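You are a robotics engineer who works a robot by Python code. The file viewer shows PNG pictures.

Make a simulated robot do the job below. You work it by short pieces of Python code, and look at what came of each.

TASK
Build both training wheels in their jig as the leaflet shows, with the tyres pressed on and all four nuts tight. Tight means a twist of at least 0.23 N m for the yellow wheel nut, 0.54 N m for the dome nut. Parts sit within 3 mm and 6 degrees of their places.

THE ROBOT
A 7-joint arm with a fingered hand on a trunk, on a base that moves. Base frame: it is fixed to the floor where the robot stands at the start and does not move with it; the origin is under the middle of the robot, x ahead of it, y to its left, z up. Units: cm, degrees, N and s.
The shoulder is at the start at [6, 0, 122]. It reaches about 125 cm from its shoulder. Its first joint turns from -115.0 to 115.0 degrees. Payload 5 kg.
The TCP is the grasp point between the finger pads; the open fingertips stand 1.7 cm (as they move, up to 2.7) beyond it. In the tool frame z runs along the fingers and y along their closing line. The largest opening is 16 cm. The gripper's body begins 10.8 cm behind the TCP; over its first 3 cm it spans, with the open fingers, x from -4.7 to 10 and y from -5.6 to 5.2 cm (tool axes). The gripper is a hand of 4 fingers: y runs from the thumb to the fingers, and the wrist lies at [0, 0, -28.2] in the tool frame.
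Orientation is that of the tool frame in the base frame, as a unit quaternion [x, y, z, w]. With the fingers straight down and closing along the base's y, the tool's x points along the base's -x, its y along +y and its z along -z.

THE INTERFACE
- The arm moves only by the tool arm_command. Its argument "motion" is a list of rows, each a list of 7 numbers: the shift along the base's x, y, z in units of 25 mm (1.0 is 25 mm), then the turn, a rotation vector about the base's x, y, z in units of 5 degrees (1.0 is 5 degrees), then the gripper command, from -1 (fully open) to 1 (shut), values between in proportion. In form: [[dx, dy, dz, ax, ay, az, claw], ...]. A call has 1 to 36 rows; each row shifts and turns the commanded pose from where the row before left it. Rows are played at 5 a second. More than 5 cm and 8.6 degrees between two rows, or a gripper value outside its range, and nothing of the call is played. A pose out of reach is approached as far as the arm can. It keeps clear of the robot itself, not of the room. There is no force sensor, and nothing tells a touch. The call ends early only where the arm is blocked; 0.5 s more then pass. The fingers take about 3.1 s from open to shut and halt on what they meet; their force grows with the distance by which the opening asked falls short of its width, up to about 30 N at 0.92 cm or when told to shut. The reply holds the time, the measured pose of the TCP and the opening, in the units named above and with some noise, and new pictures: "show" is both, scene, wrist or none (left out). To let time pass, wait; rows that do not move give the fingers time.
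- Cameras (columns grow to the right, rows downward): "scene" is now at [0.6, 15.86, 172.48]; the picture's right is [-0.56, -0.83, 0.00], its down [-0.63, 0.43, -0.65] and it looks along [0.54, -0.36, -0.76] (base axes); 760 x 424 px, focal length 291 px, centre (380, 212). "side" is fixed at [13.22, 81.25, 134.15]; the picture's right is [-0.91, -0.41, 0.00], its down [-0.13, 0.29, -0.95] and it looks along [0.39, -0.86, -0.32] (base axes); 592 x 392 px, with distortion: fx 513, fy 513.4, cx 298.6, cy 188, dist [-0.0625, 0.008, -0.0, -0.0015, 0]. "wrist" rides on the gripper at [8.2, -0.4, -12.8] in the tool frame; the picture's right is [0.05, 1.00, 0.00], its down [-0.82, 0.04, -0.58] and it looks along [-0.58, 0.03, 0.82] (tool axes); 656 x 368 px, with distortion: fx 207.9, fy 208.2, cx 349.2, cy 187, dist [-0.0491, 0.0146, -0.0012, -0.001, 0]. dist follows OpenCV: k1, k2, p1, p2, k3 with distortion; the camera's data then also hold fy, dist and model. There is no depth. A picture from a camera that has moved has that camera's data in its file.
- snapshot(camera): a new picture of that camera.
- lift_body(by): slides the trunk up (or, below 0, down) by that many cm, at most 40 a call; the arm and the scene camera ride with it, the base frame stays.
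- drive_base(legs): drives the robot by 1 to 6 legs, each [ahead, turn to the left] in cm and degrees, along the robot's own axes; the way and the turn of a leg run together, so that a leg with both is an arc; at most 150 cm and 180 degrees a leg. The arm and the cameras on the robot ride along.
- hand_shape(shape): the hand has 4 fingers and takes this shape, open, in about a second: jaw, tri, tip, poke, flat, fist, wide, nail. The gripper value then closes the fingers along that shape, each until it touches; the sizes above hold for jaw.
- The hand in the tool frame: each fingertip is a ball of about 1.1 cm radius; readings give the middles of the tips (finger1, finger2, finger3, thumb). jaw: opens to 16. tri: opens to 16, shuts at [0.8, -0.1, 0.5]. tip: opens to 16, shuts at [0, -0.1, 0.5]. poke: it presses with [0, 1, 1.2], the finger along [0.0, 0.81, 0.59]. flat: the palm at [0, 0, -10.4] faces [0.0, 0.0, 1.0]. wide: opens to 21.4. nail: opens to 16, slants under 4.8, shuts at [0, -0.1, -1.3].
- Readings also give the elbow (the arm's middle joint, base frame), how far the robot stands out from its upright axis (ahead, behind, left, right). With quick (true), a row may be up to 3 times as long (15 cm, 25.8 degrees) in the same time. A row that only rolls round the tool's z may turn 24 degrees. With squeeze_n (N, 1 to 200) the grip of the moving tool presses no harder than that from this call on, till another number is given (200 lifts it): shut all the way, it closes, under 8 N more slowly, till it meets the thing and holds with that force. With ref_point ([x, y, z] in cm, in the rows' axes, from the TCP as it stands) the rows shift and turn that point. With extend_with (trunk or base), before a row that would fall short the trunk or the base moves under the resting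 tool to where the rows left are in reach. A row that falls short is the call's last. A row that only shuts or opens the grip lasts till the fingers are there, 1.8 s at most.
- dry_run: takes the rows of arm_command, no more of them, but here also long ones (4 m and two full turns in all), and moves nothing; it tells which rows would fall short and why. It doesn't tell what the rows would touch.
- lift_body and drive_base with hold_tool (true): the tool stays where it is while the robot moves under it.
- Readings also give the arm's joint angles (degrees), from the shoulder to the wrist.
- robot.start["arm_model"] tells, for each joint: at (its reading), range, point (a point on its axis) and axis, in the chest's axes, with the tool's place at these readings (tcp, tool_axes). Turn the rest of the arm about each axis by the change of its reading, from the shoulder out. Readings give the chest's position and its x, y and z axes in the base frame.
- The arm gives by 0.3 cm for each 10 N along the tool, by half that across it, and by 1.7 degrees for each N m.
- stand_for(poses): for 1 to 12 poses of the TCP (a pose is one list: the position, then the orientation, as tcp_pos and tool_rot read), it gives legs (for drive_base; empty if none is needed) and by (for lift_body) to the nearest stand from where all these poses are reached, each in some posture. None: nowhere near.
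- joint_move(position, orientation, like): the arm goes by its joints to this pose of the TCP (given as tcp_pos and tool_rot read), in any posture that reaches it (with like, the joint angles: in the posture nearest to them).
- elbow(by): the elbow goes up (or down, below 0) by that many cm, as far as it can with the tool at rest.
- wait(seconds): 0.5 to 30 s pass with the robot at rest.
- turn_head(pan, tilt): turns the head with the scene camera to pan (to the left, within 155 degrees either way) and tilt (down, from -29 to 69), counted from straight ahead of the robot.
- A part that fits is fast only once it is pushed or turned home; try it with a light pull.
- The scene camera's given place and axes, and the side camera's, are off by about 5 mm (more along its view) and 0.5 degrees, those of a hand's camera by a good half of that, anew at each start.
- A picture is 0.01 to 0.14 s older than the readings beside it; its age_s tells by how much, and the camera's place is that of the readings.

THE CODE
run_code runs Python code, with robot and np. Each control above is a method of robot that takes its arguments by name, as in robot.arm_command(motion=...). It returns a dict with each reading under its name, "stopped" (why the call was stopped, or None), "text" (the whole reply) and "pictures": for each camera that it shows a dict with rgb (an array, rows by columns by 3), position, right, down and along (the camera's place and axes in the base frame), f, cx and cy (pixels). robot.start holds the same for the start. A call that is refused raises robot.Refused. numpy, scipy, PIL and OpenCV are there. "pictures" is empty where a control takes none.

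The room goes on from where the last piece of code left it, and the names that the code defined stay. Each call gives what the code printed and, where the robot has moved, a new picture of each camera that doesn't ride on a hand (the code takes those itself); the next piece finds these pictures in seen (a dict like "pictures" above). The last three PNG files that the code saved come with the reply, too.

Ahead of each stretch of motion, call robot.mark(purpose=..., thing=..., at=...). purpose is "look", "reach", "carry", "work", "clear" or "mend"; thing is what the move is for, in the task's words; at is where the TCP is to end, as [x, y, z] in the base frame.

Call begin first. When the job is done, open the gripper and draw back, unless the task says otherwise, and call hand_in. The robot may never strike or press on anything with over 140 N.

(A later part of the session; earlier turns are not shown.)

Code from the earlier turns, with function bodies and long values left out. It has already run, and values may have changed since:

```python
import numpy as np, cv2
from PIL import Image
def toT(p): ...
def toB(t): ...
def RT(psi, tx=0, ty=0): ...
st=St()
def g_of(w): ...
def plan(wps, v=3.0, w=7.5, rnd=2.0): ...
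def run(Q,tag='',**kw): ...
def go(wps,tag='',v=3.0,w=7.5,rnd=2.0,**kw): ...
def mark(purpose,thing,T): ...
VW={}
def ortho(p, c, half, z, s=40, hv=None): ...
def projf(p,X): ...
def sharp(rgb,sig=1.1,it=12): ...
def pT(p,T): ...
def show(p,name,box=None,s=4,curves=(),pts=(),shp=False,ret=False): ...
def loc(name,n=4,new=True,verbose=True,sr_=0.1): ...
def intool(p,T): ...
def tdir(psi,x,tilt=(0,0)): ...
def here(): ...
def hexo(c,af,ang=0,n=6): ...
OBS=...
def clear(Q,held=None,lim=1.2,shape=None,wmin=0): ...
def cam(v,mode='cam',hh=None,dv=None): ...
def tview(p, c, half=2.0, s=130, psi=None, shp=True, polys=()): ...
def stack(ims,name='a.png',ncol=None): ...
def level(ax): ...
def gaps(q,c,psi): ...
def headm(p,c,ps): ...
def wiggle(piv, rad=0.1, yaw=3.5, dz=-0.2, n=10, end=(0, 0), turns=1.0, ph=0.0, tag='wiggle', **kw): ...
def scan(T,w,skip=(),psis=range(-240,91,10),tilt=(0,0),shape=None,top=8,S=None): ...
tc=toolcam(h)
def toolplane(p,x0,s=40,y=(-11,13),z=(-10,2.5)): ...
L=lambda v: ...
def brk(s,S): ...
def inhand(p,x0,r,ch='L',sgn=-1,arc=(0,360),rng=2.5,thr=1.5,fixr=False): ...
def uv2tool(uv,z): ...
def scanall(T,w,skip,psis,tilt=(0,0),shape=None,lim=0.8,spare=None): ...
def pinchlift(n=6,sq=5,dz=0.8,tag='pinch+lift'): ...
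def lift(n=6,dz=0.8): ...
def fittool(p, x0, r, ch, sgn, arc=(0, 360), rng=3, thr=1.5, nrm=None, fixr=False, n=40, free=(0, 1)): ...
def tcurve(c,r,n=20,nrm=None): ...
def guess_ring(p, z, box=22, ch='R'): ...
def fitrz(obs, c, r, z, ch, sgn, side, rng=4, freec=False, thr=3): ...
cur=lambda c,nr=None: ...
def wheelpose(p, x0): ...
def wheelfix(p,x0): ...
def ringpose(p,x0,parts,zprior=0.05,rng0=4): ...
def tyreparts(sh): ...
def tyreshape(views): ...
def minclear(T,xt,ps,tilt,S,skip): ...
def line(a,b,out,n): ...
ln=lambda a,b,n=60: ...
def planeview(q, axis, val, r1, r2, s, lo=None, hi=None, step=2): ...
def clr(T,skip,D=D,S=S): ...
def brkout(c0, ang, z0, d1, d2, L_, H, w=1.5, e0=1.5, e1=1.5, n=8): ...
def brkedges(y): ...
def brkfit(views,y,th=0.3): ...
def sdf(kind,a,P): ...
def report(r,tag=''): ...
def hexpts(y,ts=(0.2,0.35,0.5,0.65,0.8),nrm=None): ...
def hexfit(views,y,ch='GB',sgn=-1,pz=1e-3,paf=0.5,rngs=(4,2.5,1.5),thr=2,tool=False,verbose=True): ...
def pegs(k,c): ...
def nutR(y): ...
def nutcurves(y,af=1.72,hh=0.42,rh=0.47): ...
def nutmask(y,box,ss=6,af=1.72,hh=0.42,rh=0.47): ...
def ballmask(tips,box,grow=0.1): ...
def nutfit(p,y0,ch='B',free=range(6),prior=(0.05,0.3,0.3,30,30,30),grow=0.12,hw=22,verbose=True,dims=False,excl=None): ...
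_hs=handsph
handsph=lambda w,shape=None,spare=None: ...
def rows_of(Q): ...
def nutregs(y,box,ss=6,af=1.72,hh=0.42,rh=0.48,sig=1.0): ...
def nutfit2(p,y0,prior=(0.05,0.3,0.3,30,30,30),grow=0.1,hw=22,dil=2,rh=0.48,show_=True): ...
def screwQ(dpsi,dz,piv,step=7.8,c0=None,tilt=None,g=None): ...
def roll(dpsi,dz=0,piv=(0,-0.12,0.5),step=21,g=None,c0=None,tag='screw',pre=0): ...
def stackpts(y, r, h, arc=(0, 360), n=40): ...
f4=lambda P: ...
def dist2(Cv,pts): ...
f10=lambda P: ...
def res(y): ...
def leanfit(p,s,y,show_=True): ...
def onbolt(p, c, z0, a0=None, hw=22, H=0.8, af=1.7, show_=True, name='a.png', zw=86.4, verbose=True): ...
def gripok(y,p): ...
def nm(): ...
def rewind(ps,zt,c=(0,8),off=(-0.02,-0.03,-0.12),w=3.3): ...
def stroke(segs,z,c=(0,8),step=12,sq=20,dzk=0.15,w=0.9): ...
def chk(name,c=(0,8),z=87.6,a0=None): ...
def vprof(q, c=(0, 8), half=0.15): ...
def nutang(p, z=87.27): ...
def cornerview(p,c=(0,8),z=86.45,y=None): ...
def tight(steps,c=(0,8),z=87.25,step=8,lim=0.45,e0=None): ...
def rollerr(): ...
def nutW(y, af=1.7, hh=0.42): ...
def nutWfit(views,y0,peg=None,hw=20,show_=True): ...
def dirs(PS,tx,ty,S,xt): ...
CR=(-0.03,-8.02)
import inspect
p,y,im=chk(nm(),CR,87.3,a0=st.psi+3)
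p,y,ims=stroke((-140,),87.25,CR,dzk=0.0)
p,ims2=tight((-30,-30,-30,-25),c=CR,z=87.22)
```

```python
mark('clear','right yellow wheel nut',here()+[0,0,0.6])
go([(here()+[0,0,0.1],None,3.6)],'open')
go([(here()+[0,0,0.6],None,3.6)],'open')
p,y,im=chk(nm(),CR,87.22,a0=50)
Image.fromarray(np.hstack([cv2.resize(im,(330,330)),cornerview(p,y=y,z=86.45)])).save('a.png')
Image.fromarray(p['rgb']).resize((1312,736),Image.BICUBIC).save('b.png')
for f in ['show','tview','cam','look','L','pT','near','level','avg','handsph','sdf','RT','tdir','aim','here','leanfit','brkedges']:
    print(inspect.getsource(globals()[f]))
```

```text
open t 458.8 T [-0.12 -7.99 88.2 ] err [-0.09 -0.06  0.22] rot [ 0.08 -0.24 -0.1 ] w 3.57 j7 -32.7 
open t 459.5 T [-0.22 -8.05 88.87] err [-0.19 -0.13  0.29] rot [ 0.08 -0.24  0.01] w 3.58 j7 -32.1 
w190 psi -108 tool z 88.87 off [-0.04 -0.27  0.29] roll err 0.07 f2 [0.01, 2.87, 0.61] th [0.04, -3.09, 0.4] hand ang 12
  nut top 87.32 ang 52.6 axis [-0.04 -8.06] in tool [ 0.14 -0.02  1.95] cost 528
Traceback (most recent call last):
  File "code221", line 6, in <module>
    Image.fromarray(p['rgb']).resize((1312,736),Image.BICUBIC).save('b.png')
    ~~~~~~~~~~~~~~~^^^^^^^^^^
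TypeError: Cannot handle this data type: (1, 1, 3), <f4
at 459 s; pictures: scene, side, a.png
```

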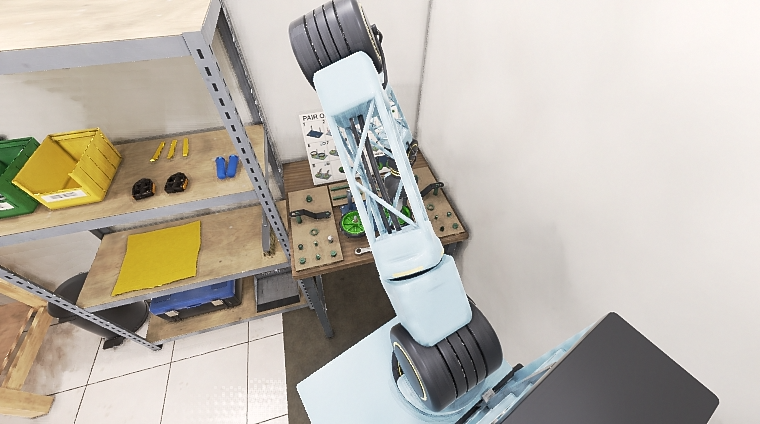

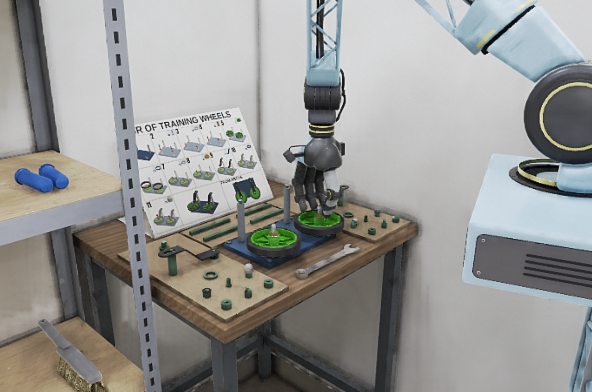

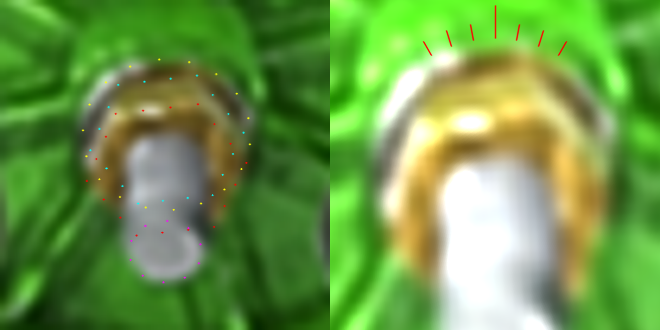

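```python
print(OBS)
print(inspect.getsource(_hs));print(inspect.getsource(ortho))
res=[]
for k in VW:
    try:
        p=cam(k)
    except Exception as e: continue
    P=np.array([[-9.8,v,80.8] for v in (-10,-5,0,5,10)])
    d=(toB(P)-p['position']);z=d@p['along']
    uv=pT(p,P);ok=(z>3)&(uv[:,0]>10)&(uv[:,0]<646)&(uv[:,1]>10)&(uv[:,1]<358)
    ang=np.degrees(np.arccos(z/np.linalg.norm(d,axis=1)));ok&=ang<62
    if ok.sum()>=3: res.append((k,ok.sum(),np.round(toT(p['position']),1),np.round(z,0)))
for r in res: print(r)
```

```text
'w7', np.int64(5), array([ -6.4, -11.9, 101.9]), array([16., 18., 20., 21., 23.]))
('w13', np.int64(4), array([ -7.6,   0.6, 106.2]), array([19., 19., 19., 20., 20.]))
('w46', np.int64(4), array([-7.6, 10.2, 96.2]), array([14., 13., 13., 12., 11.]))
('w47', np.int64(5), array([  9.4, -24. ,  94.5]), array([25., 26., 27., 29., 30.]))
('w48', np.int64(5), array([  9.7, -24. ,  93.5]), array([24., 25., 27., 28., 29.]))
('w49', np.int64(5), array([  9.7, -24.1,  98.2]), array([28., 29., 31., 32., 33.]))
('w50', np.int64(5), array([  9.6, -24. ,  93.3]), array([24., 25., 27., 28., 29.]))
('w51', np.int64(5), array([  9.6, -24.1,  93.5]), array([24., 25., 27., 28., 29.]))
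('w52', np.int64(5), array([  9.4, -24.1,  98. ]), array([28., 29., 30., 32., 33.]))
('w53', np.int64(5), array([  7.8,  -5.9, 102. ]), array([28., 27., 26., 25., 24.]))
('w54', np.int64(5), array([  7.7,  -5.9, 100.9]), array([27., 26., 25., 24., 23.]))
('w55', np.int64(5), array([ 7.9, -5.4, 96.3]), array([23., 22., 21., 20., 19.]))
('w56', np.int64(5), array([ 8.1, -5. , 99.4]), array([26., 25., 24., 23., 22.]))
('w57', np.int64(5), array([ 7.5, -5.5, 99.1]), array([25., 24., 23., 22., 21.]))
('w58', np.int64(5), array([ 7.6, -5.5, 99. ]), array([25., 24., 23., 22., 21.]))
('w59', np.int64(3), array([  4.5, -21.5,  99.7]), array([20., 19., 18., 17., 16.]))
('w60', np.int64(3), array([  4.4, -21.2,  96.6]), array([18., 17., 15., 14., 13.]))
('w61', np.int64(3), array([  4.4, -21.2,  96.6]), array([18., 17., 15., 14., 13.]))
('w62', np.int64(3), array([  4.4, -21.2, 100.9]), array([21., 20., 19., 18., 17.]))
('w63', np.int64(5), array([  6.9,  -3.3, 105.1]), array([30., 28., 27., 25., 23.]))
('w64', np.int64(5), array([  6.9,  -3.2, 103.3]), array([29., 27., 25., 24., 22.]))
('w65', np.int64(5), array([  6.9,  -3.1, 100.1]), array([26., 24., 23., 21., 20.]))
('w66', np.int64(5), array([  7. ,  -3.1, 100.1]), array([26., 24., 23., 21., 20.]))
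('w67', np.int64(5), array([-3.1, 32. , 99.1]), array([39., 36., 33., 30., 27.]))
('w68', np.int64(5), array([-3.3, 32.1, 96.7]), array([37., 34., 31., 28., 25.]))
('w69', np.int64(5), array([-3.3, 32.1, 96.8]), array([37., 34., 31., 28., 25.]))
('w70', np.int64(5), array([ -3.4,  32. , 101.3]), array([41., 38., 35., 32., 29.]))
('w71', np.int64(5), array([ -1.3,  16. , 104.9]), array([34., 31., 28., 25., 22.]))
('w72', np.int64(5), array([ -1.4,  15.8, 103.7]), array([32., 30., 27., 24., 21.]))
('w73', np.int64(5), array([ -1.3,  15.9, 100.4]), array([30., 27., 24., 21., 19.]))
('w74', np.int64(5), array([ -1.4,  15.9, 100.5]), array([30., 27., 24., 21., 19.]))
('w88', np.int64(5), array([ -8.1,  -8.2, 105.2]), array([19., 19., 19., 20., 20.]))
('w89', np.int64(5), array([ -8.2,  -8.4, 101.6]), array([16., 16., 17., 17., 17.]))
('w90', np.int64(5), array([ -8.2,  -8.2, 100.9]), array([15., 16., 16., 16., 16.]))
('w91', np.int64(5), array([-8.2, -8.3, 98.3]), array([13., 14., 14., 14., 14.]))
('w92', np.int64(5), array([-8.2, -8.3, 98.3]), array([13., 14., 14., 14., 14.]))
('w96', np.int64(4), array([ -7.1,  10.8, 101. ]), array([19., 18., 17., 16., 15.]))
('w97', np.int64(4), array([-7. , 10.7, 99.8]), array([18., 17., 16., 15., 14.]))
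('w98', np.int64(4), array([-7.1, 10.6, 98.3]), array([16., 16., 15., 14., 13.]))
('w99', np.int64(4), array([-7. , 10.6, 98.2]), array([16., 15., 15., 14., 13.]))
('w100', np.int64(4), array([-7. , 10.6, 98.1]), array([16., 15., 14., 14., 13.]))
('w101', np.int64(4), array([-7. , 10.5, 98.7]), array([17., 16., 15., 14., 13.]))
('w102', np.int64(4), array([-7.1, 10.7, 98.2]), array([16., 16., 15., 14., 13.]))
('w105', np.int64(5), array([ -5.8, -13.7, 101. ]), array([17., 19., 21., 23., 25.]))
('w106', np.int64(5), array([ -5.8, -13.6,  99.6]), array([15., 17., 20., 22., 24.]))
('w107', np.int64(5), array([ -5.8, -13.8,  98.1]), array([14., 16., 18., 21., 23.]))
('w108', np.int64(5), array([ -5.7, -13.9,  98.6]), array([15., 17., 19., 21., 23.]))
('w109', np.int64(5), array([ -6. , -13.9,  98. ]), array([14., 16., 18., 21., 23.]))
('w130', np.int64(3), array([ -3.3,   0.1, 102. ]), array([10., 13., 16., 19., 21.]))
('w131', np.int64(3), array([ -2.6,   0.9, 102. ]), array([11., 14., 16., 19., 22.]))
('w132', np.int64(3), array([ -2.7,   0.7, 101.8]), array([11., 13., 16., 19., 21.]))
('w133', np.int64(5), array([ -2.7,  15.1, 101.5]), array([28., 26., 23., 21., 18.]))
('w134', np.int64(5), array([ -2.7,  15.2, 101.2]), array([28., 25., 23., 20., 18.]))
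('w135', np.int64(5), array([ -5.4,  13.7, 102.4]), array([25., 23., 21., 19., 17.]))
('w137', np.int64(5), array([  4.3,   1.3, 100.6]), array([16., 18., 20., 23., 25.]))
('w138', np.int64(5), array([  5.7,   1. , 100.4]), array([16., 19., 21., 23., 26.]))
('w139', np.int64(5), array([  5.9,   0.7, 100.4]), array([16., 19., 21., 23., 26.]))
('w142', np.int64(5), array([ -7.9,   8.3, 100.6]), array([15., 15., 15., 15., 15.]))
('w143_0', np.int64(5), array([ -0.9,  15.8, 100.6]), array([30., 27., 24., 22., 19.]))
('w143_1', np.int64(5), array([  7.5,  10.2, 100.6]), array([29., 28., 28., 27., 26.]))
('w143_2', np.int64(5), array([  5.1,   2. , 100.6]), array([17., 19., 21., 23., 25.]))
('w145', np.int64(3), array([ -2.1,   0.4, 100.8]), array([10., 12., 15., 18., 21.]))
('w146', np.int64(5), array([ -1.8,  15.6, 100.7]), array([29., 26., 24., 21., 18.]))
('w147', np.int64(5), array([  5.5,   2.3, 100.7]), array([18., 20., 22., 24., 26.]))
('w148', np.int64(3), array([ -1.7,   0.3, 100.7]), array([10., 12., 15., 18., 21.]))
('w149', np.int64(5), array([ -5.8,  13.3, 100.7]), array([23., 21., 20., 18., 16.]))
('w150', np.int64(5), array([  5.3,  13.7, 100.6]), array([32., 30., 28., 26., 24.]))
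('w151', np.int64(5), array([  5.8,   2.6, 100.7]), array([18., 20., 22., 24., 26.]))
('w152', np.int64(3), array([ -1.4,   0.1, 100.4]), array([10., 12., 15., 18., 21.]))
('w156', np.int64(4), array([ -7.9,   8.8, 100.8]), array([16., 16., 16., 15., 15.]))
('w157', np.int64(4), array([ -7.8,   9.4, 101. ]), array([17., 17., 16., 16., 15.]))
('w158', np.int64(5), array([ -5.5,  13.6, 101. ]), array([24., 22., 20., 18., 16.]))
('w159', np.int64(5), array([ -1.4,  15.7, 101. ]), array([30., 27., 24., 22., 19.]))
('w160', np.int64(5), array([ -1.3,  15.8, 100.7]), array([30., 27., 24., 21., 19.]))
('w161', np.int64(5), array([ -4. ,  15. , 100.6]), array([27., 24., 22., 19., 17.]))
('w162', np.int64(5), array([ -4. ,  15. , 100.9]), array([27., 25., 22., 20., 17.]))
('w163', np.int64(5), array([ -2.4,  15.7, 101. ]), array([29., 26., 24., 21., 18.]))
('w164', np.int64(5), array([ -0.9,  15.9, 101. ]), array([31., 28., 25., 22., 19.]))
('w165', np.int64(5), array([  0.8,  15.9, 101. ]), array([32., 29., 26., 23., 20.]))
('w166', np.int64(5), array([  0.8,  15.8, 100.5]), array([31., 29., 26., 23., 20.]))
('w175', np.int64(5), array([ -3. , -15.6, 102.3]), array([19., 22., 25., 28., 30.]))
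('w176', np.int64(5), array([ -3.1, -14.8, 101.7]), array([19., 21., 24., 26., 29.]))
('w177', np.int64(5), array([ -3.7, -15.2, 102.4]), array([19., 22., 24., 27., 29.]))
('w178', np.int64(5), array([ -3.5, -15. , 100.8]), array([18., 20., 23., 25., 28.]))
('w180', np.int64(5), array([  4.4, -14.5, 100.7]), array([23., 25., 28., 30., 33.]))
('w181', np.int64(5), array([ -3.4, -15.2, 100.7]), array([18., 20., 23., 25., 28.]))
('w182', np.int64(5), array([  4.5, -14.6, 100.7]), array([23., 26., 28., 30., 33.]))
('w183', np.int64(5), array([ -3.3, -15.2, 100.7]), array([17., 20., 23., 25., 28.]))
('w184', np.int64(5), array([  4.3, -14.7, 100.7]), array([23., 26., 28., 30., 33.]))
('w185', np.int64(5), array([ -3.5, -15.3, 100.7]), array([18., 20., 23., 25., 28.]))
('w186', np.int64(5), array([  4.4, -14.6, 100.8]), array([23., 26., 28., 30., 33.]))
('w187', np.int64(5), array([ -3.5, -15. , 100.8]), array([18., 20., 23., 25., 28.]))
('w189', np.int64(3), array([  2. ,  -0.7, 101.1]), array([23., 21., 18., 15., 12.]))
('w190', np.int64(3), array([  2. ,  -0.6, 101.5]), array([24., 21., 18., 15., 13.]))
at 459 s; pictures: none, as the robot has not moved
```

```python
def strip(p,u0=-13.5,u1=-6,v0=-13,v1=13,z=80.9,s=45,shp=True):
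    us=np.arange(u1,u0,-1/s);vs=np.arange(v1,v0,-1/s);G=np.stack(np.meshgrid(us,vs,indexing='ij'),-1)
    P=np.concatenate([G,np.full(G.shape[:2]+(1,),z)],-1);uv=pT(p,P.reshape(-1,3)).reshape(len(us),len(vs),2).astype(np.float32)
    im=cv2.remap((sharp(p['rgb']) if shp else p['rgb']).astype(np.float32),uv[...,0],uv[...,1],cv2.INTER_CUBIC)
    im=np.ascontiguousarray(np.clip(im,0,255).astype(np.uint8))
    for v in range(int(np.ceil(v0)),int(v1)+1):
        x=int((v1-v)*s);cv2.line(im,(x,0),(x,10 if v%5 else 20),(255,0,0),1)
    for u in range(int(np.ceil(u0)),int(np.floor(u1))+1):
        y_=int((u1-u)*s);cv2.line(im,(0,y_),(10 if u%5 else 20,y_),(255,0,0),1)
    return im
stack([strip(L(k)) for k in ['w91','w142','w46']],'a.png',1)
stack([strip(L(k)) for k in ['w109','w100','w7']],'b.png',1)
for k,v in OBS.items(): print(k,v)
```

```text
wall ('box', [-200, 60, -80, -34.6, 0, 250])
shelf ('box', [6.5, 50, 36, 120, 0, 200])
boardR ('box', [-12, 27.6, -32.6, -15.5, 70, 81])
boardL ('box', [-12, 27.6, 15.5, 32.6, 70, 81])
jig ('box', [-2.5, 13.5, -12, 12, 70, 81.6])
leaf ('leaf', None)
postL ('cyl', [11.1, 8, 0.9, 92.6])
sockL ('cyl', [0, 8, 1.75, 83.1])
wheelL ('cyl', [np.float64(20.53), np.float64(24.03), 1.2, 84.0])
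tyreL ('box', [17, 25, 1.5, 14, 70, 82.1])
slvL ('cyl', [-3, 24.15, 0.5, 82.8])
pegIL ('cyl', [-9, 18.5, 1.1, 82.2])
pegOL ('cyl', [-9, 29.7, 1.1, 82.2])
pegYL ('cyl', [-9, 24.15, 0.72, 82.2])
pegDL ('cyl', [-3.1, 18.5, 1.0, 84.3])
pegBL ('cyl', [-3, 29.8, 1, 82.8])
holdL ('cyl', [3, 24.2, 1.5, 81.5])
postR ('cyl', [11.1, -8, 0.9, 92.6])
sockR ('cyl', [0, -8, 1.75, 83.1])
wheelR ('cyl', [np.float64(20.52), np.float64(-24.01), 1.2, 84.0])
tyreR ('box', [17, 25, -14, -1.5, 70, 82.1])
slvR ('cyl', [-3, -24.15, 0.5, 82.8])
pegIR ('cyl', [-9, -18.5, 1.1, 82.2])
pegOR ('cyl', [-9, -29.7, 1.1, 82.2])
pegYR ('cyl', [-9, -24.15, 0.72, 82.2])
pegDR ('cyl', [-3, -18.5, 0.9, 83])
pegBR ('cyl', [-3, -29.8, 1, 82.8])
holdR ('cyl', [3, -24.2, 1.5, 81.5])
domeR ('cyl', [-1.74, -19.74, 0.98, 82.95])
boltR ('cyl', [0, -8, 0.5, 89.1])
boltL ('cyl', [0, 8, 0.5, 89.1])
spanner ('box', [-11.8, -7.5, -11, 11.5, 70, 81.2])
brkPedL ('cyl', [9.75, 29, 0.9, 86.8])
brkPedR ('cyl', [9.75, -29, 0.9, 86.8])
whlL ('cyl', [0, 8, 6.3, 85.85])
whlR ('cyl', [0, -8, 6.3, 85.85])
brkL ('brk', array([ 9.76, 17.75, 89.96, 82.46,  4.43,  8.66, 14.21,  4.02,  1.4 ]))
brkPinL ('cyl', [np.float64(9.764982263165642), np.float64(17.74666608302936), 0.5, 82.9])
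brkLoPedL ('cyl', [np.float64(9.764982263165642), np.float64(17.74666608302936), 1.1, 82.1])
brkR ('brk', array([  9.72, -17.79, -90.1 ,  82.44,   4.44,   8.61,  14.12,   4.07,   1.49]))
brkPinR ('cyl', [np.float64(9.718644142225378), np.float64(-17.790737768579316), 0.5, 82.9])
brkLoPedR ('cyl', [np.float64(9.718644142225378), np.float64(-17.790737768579316), 1.1, 82.1])
pegYLp ('cyl', [-9, 24.15, 0.42, 83.05])
pegYRp ('cyl', [-9, -24.15, 0.42, 83.05])
pegILp ('cyl', [-9, 18.5, 0.4, 82.7])
pegOLp ('cyl', [-9, 29.7, 0.4, 82.7])
pegIRp ('cyl', [-9, -18.5, 0.4, 82.7])
pegORp ('cyl', [-9, -29.7, 0.4, 82.7])
ynutL ('cyl', [0, 8, 1.07, 87.25])
hubL ('cyl', [0, 8, 1.35, 86.2])
hubR ('cyl', [0, -8, 1.35, 86.4])
ynutR ('cyl', [0, -8, 1.07, 87.85])
at 459 s; pictures: a.png, b.png
```

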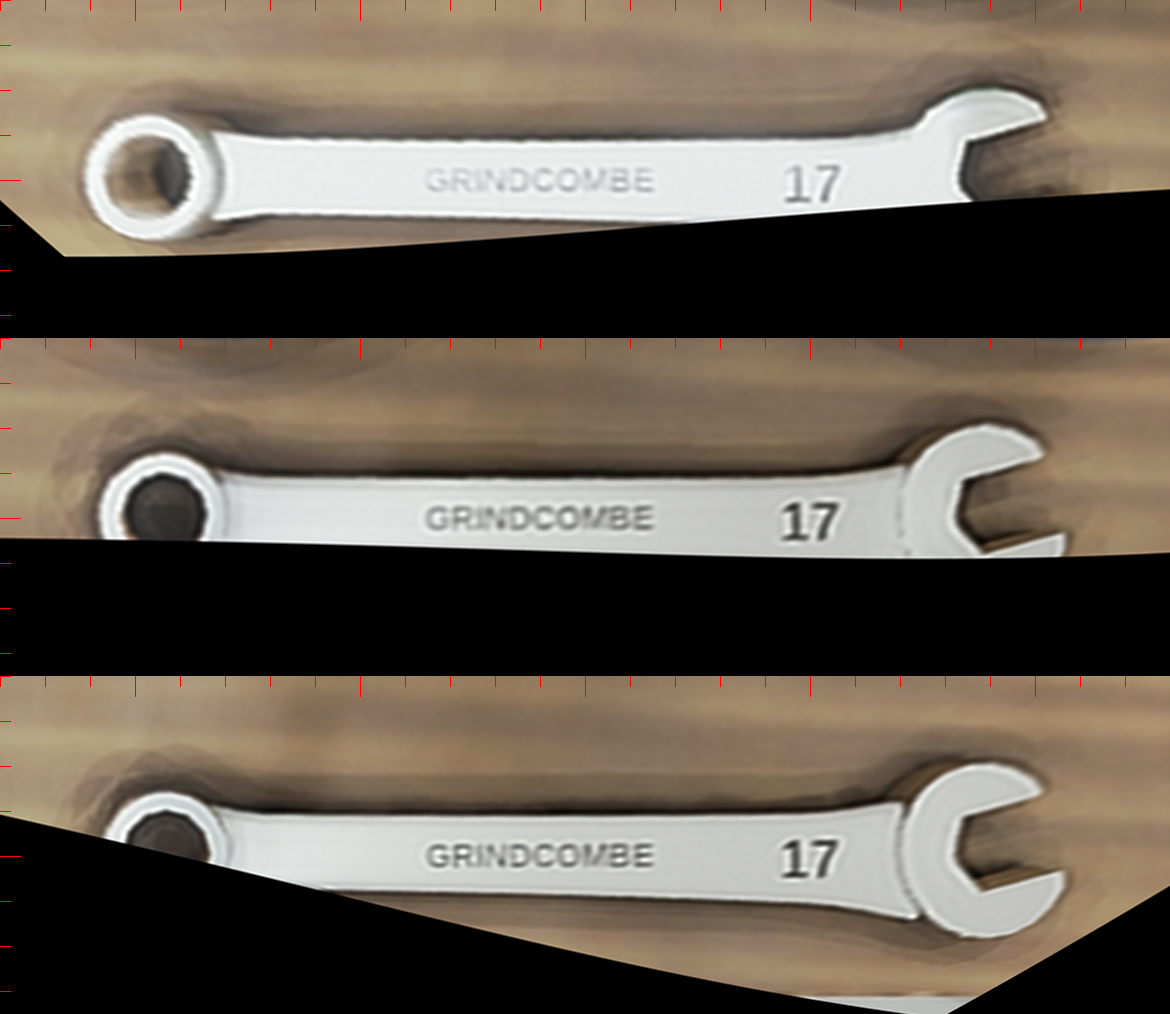

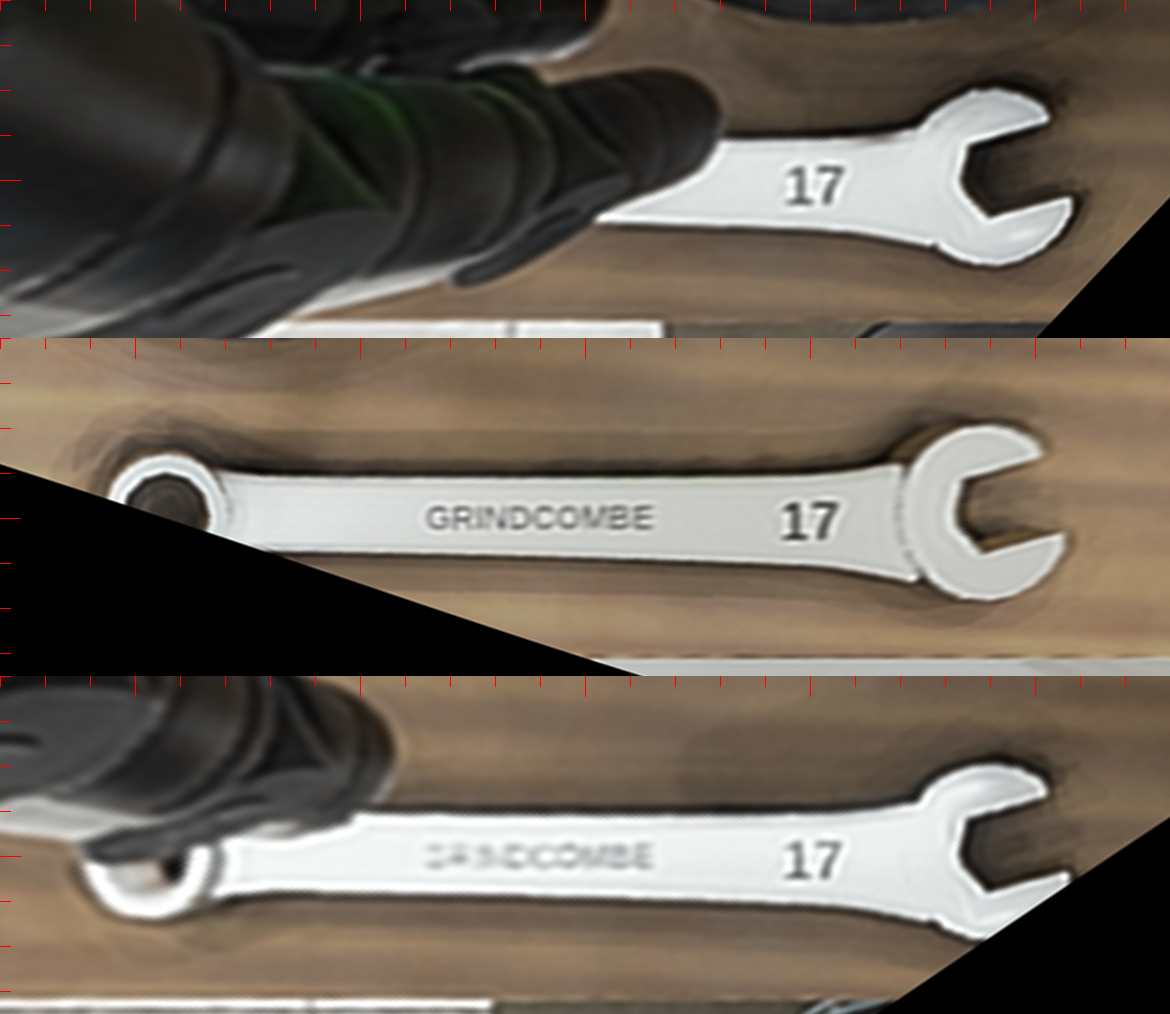

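```python
def patch(p,u0,u1,v0,v1,z,s=20):
    us=np.arange(u1,u0,-1/s);vs=np.arange(v1,v0,-1/s);G=np.stack(np.meshgrid(us,vs,indexing='ij'),-1)
    P=np.concatenate([G,np.full(G.shape[:2]+(1,),z)],-1);uv=pT(p,P.reshape(-1,3)).reshape(len(us),len(vs),2).astype(np.float32)
    ok=(uv[...,0].min()>2)&(uv[...,0].max()<653)&(uv[...,1].min()>2)&(uv[...,1].max()<365)
    return cv2.remap(np.asarray(p['rgb'],np.float32).mean(2),uv[...,0],uv[...,1],cv2.INTER_CUBIC),ok
PV={k:L(k) for k in ['w91','w142','w46','w109','w100','w7','w13','w149','w158','w181','w185','w55','w151','w147','w166','w150','w186','w190']}
def sweep(box,pairs,zs,hp=8):
    for a,b in pairs:
        sc=[]
        for z in zs:
            A,o1=patch(PV[a],*box,z);B,o2=patch(PV[b],*box,z)
            f=lambda I:cv2.GaussianBlur(I,(0,0),1.2)-cv2.GaussianBlur(I,(0,0),hp)
            A,B=f(A),f(B);A-=A.mean();B-=B.mean();sc.append((A*B).sum()/np.sqrt((A*A).sum()*(B*B).sum()))
        i=int(np.argmax(sc));print('  ',a,b,o1 and o2,'z %.2f ncc %.2f'%(zs[i],sc[i]))
zs=np.arange(79.6,81.6,0.02)
print('text');sweep((-10.45,-9.55,-1.7,3.7),[('w91','w142'),('w91','w46'),('w91','w100'),('w91','w149'),('w13','w46')],zs)
print('17');sweep((-10.6,-9.5,-5.9,-4.1),[('w109','w46'),('w109','w100'),('w7','w100'),('w91','w142'),('w7','w46')],zs)
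print('head');sweep((-12,-7.8,-11,-8.2),[('w109','w46'),('w109','w100'),('w181','w149'),('w109','w149')],zs)
stack([strip(PV[k],u0=-14,u1=-7,s=40) for k in ['w55','w151','w166','w150']],'a.png',1)
```

```text
text
   w91 w142 True z 80.90 ncc 0.95
   w91 w46 True z 80.90 ncc 0.95
   w91 w100 True z 80.90 ncc 0.95
   w91 w149 True z 80.92 ncc 0.92
   w13 w46 True z 80.92 ncc 0.96
17
   w109 w46 True z 80.82 ncc 0.91
   w109 w100 True z 80.82 ncc 0.92
   w7 w100 True z 80.84 ncc 0.97
   w91 w142 False z 80.84 ncc 0.95
   w7 w46 True z 80.84 ncc 0.96
head
   w109 w46 False z 80.78 ncc 0.91
   w109 w100 True z 80.78 ncc 0.92
   w181 w149 True z 80.82 ncc 0.94
   w109 w149 True z 80.82 ncc 0.94
at 459 s; pictures: a.png
```

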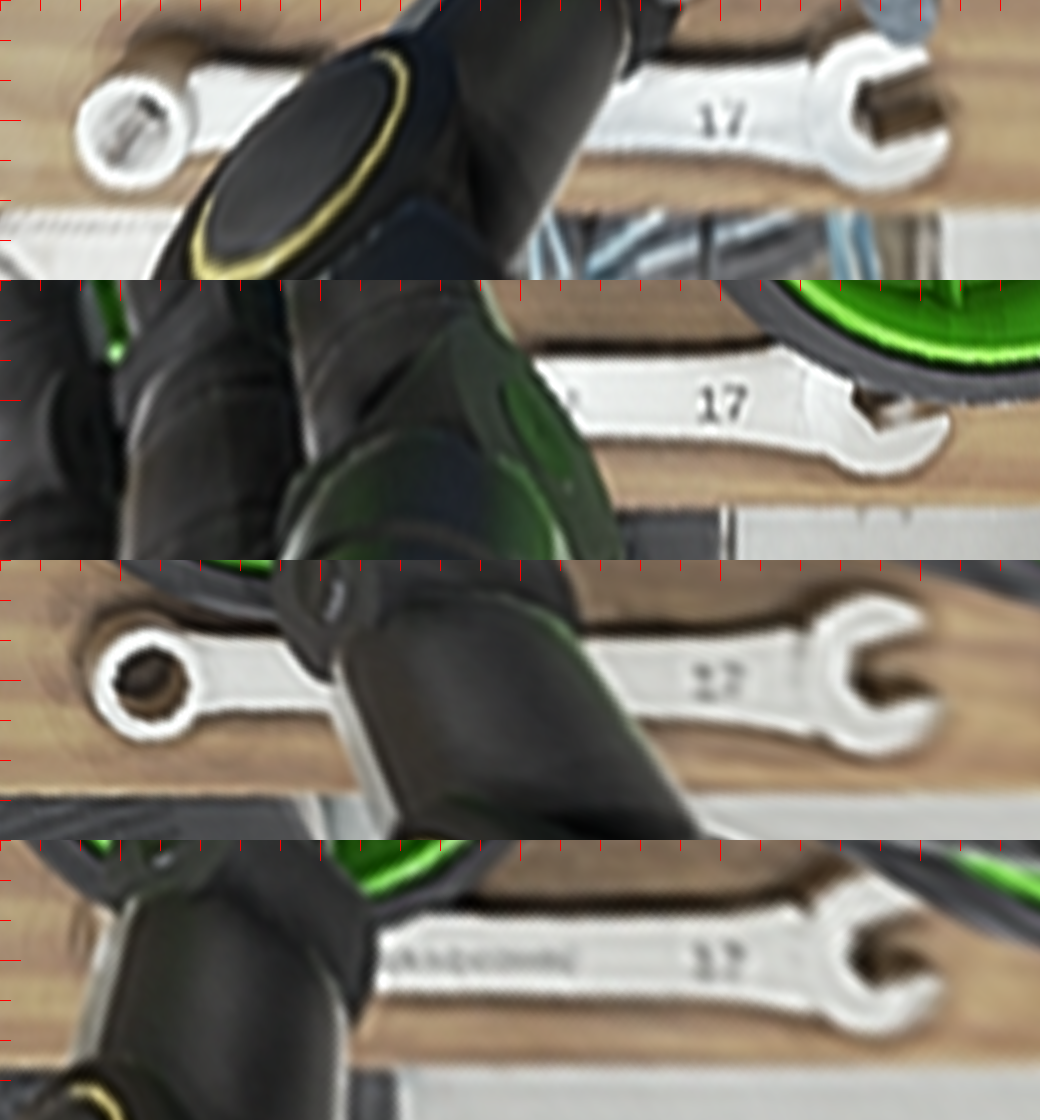

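```python
zs=np.arange(79.4,80.8,0.02)
print('table');sweep((-13.0,-11.4,-7,-1),[('w109','w151'),('w46','w151'),('w109','w55'),('w100','w150'),('w109','w149')],zs,hp=10)
cH=np.array([-9.9,-9.0,80.8])
ims=[tview(PV[k],cH,2.4,100,shp=False) for k in ['w109','w100','w181','w149']]
for im in ims:
    for i in range(5):
        cv2.line(im,(40+100*i,0),(40+100*i,12),(255,0,0),1);cv2.line(im,(0,40+100*i),(12,40+100*i),(255,0,0),1)
stack(ims,'a.png',2)
def prof(p,c,hd,z,s0,s1,t=np.arange(-2,2,0.02)):
    a=np.radians(hd);ax=np.array([np.cos(a),np.sin(a),0]);n=np.array([-np.sin(a),np.cos(a),0])
    P=np.array([[np.array([c[0],c[1],z])+ax*s+n*k for k in t] for s in np.linspace(s0,s1,9)]);uv=pT(p,P.reshape(-1,3)).reshape(9,-1,2).astype(np.float32)
    return t,cv2.remap(np.asarray(p['rgb'],np.float32)[...,2],uv[...,0],uv[...,1],cv2.INTER_CUBIC).mean(0)
for k in ['w109','w100','w181','w149','w7','w46']:
    for s0,s1 in((-0.3,0.3),(0.3,0.9)):
        t,I=prof(PV[k],(-9.85,-9.3),-75,80.8,s0,s1);g=np.gradient(I);m=(abs(t)>0.55)&(abs(t)<1.15)
        a=t[(t<0)&m][np.argmin(g[(t<0)&m])];b=t[(t>0)&m][np.argmax(g[(t>0)&m])];print(k,s0,'%.2f %.2f gap %.2f'%(a,b,b-a),end=' | ')
    print()
```

```text
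table
   w109 w151 True z 80.56 ncc 0.43
   w46 w151 False z 80.78 ncc 0.41
   w109 w55 True z 80.50 ncc 0.40
   w100 w150 True z 80.54 ncc 0.42
   w109 w149 True z 80.78 ncc 0.94
w109 -0.3 -0.88 0.82 gap 1.70 | w109 0.3 -0.88 0.82 gap 1.70 | 
w100 -0.3 -0.82 0.88 gap 1.70 | w100 0.3 -0.82 0.90 gap 1.72 | 
w181 -0.3 -0.82 0.86 gap 1.68 | w181 0.3 -0.80 0.86 gap 1.66 | 
w149 -0.3 -0.84 0.84 gap 1.68 | w149 0.3 -0.82 0.86 gap 1.68 | 
w7 -0.3 -0.84 0.86 gap 1.70 | w7 0.3 -0.82 0.88 gap 1.70 | 
w46 -0.3 -0.84 0.90 gap 1.74 | w46 0.3 -0.82 0.90 gap 1.72 |
at 459 s; pictures: a.png
```

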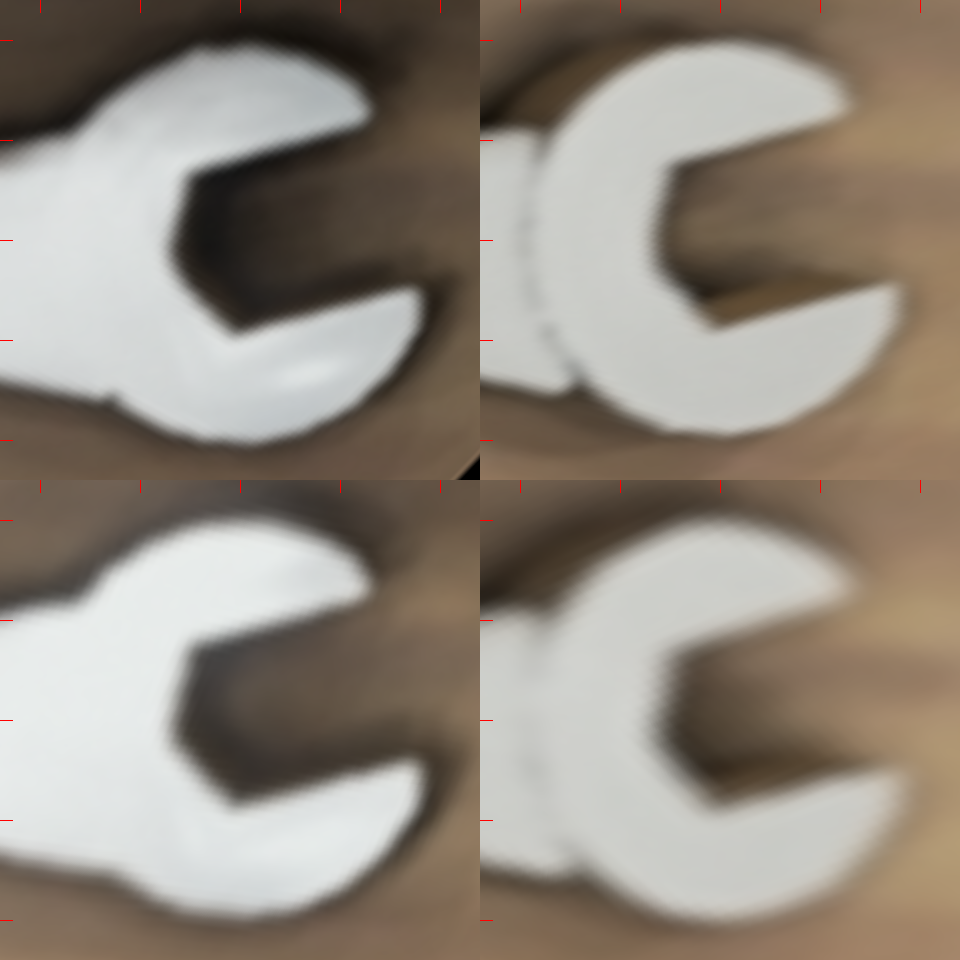

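```python
OBS['table']=('box',[-13.4,40,-34,34,70,80.05]);OBS['ynutR']=('cyl',[0,-8,1.07,87.3])
G_SP=np.array([-9.99,-2.0]);PS_SP=-270.4;TS=(-4.0,0.0)
hov=np.r_[G_SP,85.0]-tdir(PS_SP,(0,-0.05,0.5),TS)*[1,1,0]
Q=plan([(here()+[0,0,3.2],-120,3.8),((-6,-4,92.5),-215,3.8,TS),(hov+[0,0,3.5],-262,3.8,TS),(hov,PS_SP,3.8,TS)],v=2.5,w=8)
print(len(Q));clear(Q,lim=1.5)
print(robot.dry_run(motion=rows_of(Q))['text'])
sv=(st.P,st.R,st.psi,st.tilt,st.g)
st.P,st.R,st.psi,st.tilt,st.g=toB(hov),RT(PS_SP,*TS),PS_SP,np.array(TS),g_of(3.8)
clear(plan([(hov-[0,0,3.35],None,3.8)]),lim=1.5)
st.P,st.R,st.psi,st.tilt,st.g=sv
```

```text
23
  clear: {'boltR': (1.23, '0%', [0.0, 3.0, 1.0]), 'whlR': (0.54, '98%', [0.0, -4.0, -2.0]), 'hubR': (1.11, '0%', [0.0, 3.0, 1.0]), 'ynutR': (0.79, '0%', [0.0, 3.0, 1.0])}
every row is in reach
fingertips at the last pose, as now bent (base frame): [[45.5, -22.6, 84.7], [46.6, -19.8, 84.7], [47.5, -17.0, 84.8], [52.2, -21.7, 84.6]]
  clear: {'whlR': (-0.67, '88%', [0.0, -6.0, -5.0]), 'spanner': (-0.61, '88%', [0.0, -3.0, 0.0]), 'table': (-0.24, '88%', [0.0, -3.0, 0.0])}
at 459 s; pictures: scene, side
```

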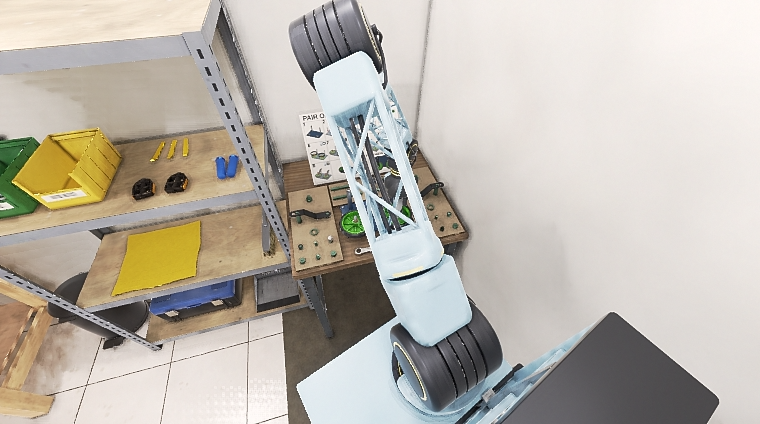

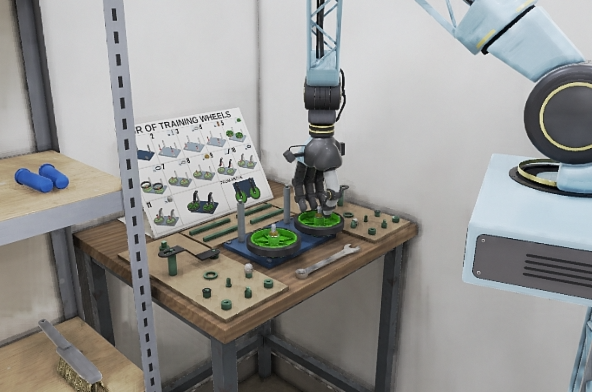

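```python
S=handsph(3.0);print(S[(S[:,1]<0)&(S[:,2]>-12)].round(1))
for tx in(-4,-2,0):
  for w in(1.8,3.0):
    out=[]
    for v in(-2,-1.5,-1.2,-0.8,-0.4,0):
        T=np.r_[-9.98,v,81.65]-tdir(PS_SP,(0,-0.05,0.5),(tx,0))*[1,1,0];S=handsph(w);P=toT(toB(T)+RT(PS_SP,tx,0).apply(S[:,:3]))
        out.append(min((sdf(*OBS[k],P)-S[:,3]).min() for k in('whlR','whlL')))
    print(tx,w,np.round(out,2))
```

```text
[[  0.   -2.5 -10.5   1.6]
 [  0.   -3.8  -8.8   1.6]
 [  0.   -5.   -7.1   1.6]
 [  0.   -6.3  -5.4   1.6]
 [  0.   -6.3  -5.4   1.4]
 [  0.   -5.5  -4.2   1.4]
 [  0.   -4.8  -2.9   1.4]
 [  0.   -4.   -1.7   1.4]
 [  0.   -4.   -1.7   1.2]
 [  0.   -3.6  -1.    1.2]
 [  0.   -3.2  -0.3   1.2]
 [  0.   -2.8   0.4   1.2]]
-4 1.8 [-0.54 -0.22  0.01  0.32  0.66  1.  ]
-4 3.0 [-0.62 -0.31 -0.09  0.22  0.56  0.91]
-2 1.8 [-0.3  -0.    0.2   0.5   0.82  1.15]
-2 3.0 [-0.38 -0.1   0.11  0.41  0.73  1.06]
0 1.8 [-0.06  0.22  0.41  0.7   1.    1.32]
0 3.0 [-0.22  0.13  0.32  0.6   0.91  1.23]
at 459 s; pictures: none, as the robot has not moved
```

```python
G_SP=np.array([-9.98,-0.6]);TS=(-3.0,0.0)
hov=np.r_[G_SP,84.0]-tdir(PS_SP,(0,-0.05,0.5),TS)*[1,1,0]
Q=plan([(here()+[0,0,3.2],-120,3.5),((-6.5,-3,92.5),-215,3.4,TS),(hov+[0,0,4.5],-264,3.2,TS),(hov,PS_SP,3.2,TS)],v=2.5,w=8)
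b=clear(Q,lim=1.0)
mark('reach','spanner',np.r_[G_SP,81.7])
run(Q,'to spanner')
p=loc(nm())
show(p,'a.png',s=2)
Image.fromarray(strip(p,u0=-14,u1=-6)).save('b.png')
```

```text
clear: {'ynutR': (0.79, '0%', [0.0, 3.0, 1.0])}
to spanner t 464.5 T [-10.03  -0.88  84.15] err [-0.03 -0.28  0.15] rot [ 0.09 -0.11  0.02] w 3.27 j7 107.8 
  ELBOW [-21.27  30.57 143.77]
 loc w191 n 95 med 0.12 dv [-0.05 -0.08 -0.05 -0.05  0.07  0.03] sd [0.05 0.05 0.03] tool [-10.12  -0.92  84.15] off [-0.12 -0.32  0.15] roff [0.19 0.14 0.05]
at 465 s; pictures: scene, side, a.png, b.png
```

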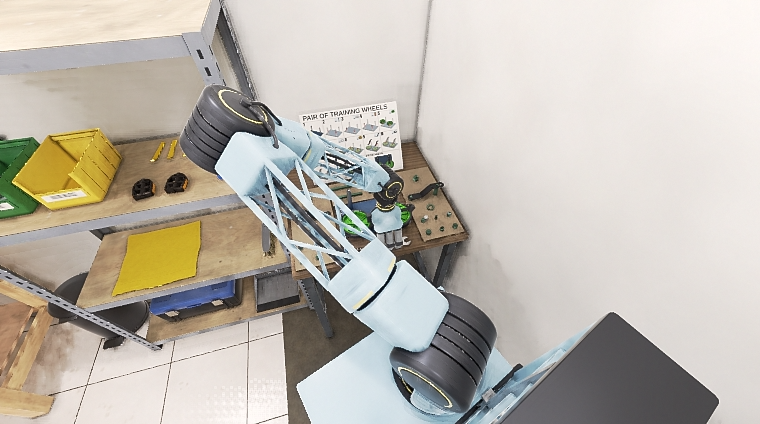

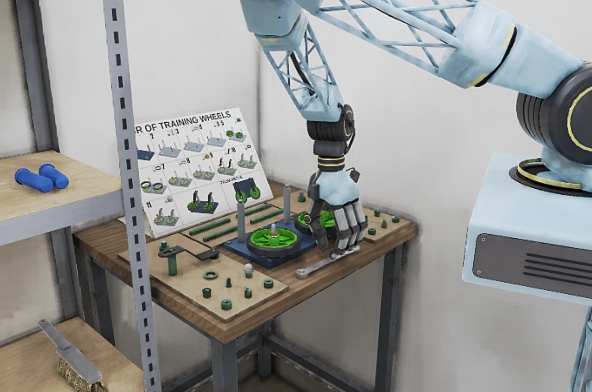

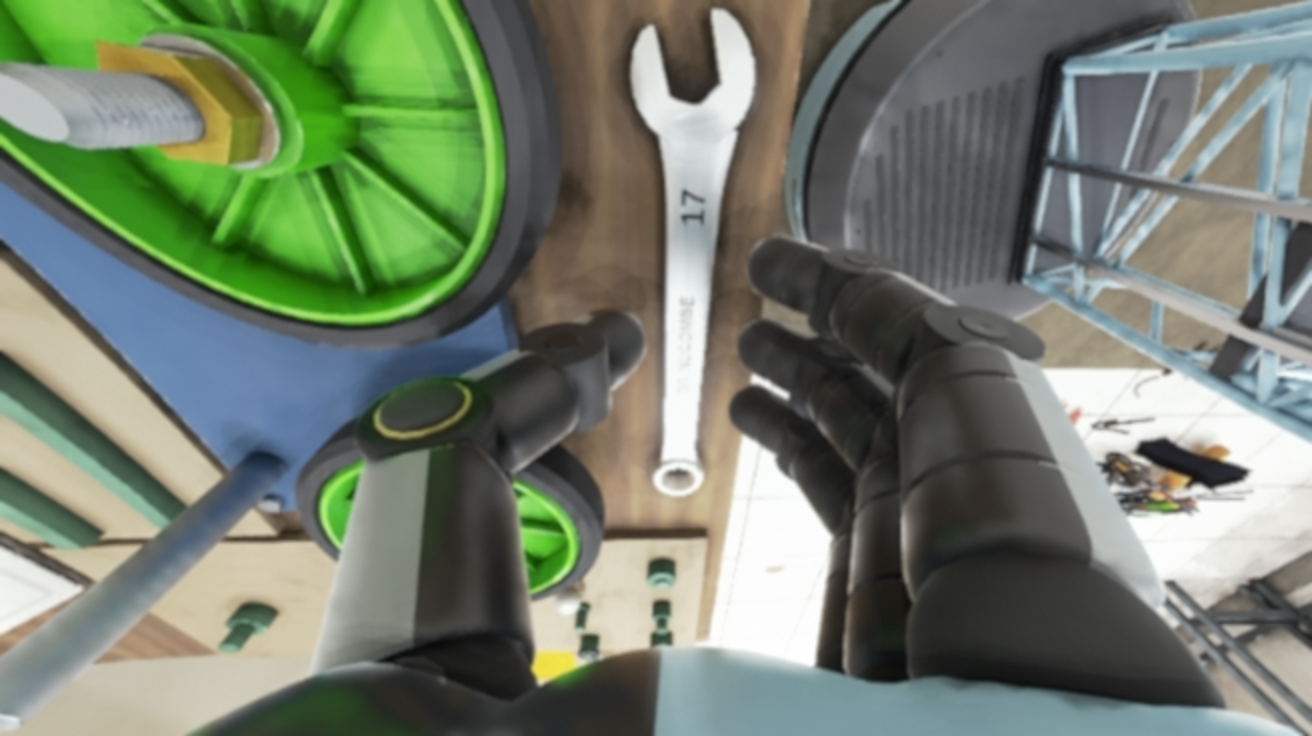

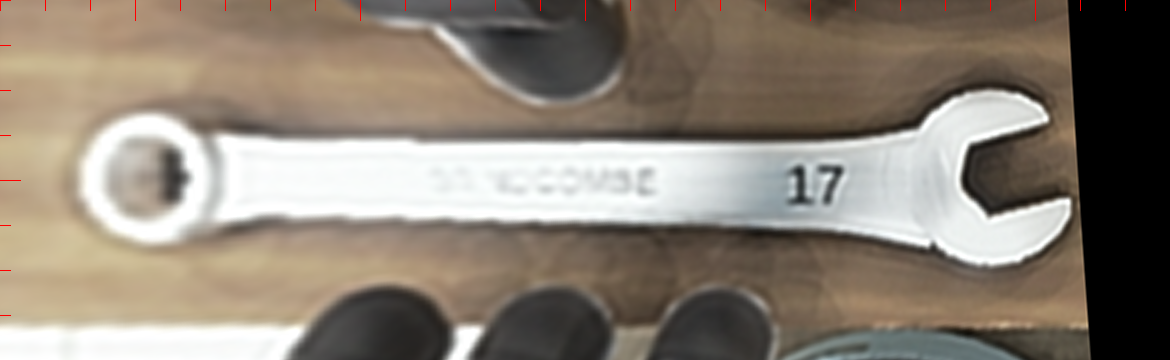

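```python
p=L('w191')
J0=np.array([-9.79,-9.29,80.8]);ja=np.radians(-75);jx=np.array([np.cos(ja),np.sin(ja),0]);jn=np.array([-np.sin(ja),np.cos(ja),0])
SP=[];SN=[];SK=[]
for v in np.arange(-6,7.1,0.5):
    hw=np.interp(v,[-6,-4,1,6,7.5],[1.08,0.97,0.87,0.85,0.92])
    for s_ in(-1,1): SP.append([-9.97+0.007*v+s_*hw,v,80.9+0.013*(v-1)]);SN.append([s_,0,0]);SK.append(0)
for a in np.r_[np.arange(-40,41,8),np.arange(150,245,8)]:
    n=np.array([np.cos(np.radians(a)),np.sin(np.radians(a)),0]);SP.append(np.array([-9.9,-9.0,80.8])+1.98*n);SN.append(n);SK.append(1)
for s_ in np.arange(-0.3,1.21,0.15):
    for t in(-1,1): SP.append(J0+jx*s_+jn*t*0.85);SN.append(-t*jn);SK.append(2)
for k in(0.25,0.5,0.75):
    for t in(-1,1): SP.append(J0+jx*(-0.98+0.49*k)+jn*t*0.85*k);SN.append(jx*0.866-t*jn*0.5);SK.append(3)
for a in np.arange(-20,201,20):
    n=np.array([np.cos(np.radians(a)),np.sin(np.radians(a)),0]);SP.append(np.array([-9.92,9.38,81.25])+1.37*n);SN.append(n);SK.append(4)
SP,SN,SK=np.array(SP),np.array(SN,float),np.array(SK)
def edgefind(I,uv,nv,rng):
    t=np.arange(-rng-1,rng+1.01,0.25);X=(uv[:,None,:]+nv[:,None,:]*t[None,:,None]).astype(np.float32)
    A=cv2.remap(I,X[...,0],X[...,1],cv2.INTER_CUBIC);g=(A[:,:-8]-A[:,8:]);t=t[4:-4];i=g.argmax(1);r=np.arange(len(uv))
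    ok=(i>0)&(i<len(t)-1)&(g[r,i]>25)&(X[...,1].min(1)>0.5);i=np.clip(i,1,len(t)-2);d=0.5*(g[r,i-1]-g[r,i+1])/np.minimum(g[r,i-1]-2*g[r,i]+g[r,i+1],-1e-3)
    return t[i]+0.25*d,ok
blue=lambda p:np.ascontiguousarray(np.asarray(p['rgb'],np.float32)[...,2])
uv=pT(p,SP);dn=pT(p,SP+0.05*SN)-uv;sc_=np.linalg.norm(dn,axis=1)/0.05;nv=dn/(sc_*0.05)[:,None]
d,ok=edgefind(blue(p),uv,nv,3);print(ok.mean());
for k in range(5): print(k,np.round((d/sc_)[SK==k],2))
a=show(p,'',(290,0,400,260),s=4,curves=[SP],ret=True)
b=show(p,'',(20,0,170,110),s=6,shp=True,ret=True,curves=[hexo([0,-8.02,87.21],1.7,50,3),hexo([0,-8.02,86.41],1.7,50,3)])
stack([a,b],'a.png')
for x in(9.3,9.5,9.7,9.9): print(x,projf(tc,np.array([[x,0,0.85]])))
```

```text
1.0
0 [ 0.11 -0.14  0.08 -0.15  0.07 -0.15  0.1  -0.13  0.1  -0.11  0.08 -0.11  0.08 -0.1   0.05 -0.1   0.06 -0.08  0.08 -0.08  0.07 -0.07  0.07 -0.05  0.08 -0.05
  0.09 -0.06  0.08 -0.05  0.09 -0.05  0.06 -0.05  0.07 -0.06  0.03 -0.06  0.06 -0.07  0.03  0.    0.03 -0.    0.06 -0.01  0.01 -0.02  0.04 -0.02  0.01 -0.04
 -0.04 -0.02]
1 [-0.08 -0.03 -0.02 -0.04 -0.05 -0.05 -0.06 -0.04 -0.04 -0.05 -0.06  0.02  0.01  0.02  0.03  0.03  0.02  0.04  0.02  0.03  0.03  0.04  0.03]
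2 [-0.06  0.09 -0.05  0.09 -0.06  0.09 -0.05  0.08 -0.07  0.08 -0.05  0.09 -0.07  0.08 -0.06  0.09 -0.07  0.08 -0.07  0.08 -0.09  0.06]
3 [-0.08 -0.04 -0.06 -0.05 -0.06 -0.04]
4 [ 0.04  0.01 -0.03 -0.01 -0.01  0.02  0.04  0.02 -0.01 -0.03  0.04  0.12]
9.3 [[355.21  11.21]]
9.5 [[355.5    6.16]]
9.7 [[355.81   0.99]]
9.9 [[356.12  -4.29]]
at 465 s; pictures: a.png
```

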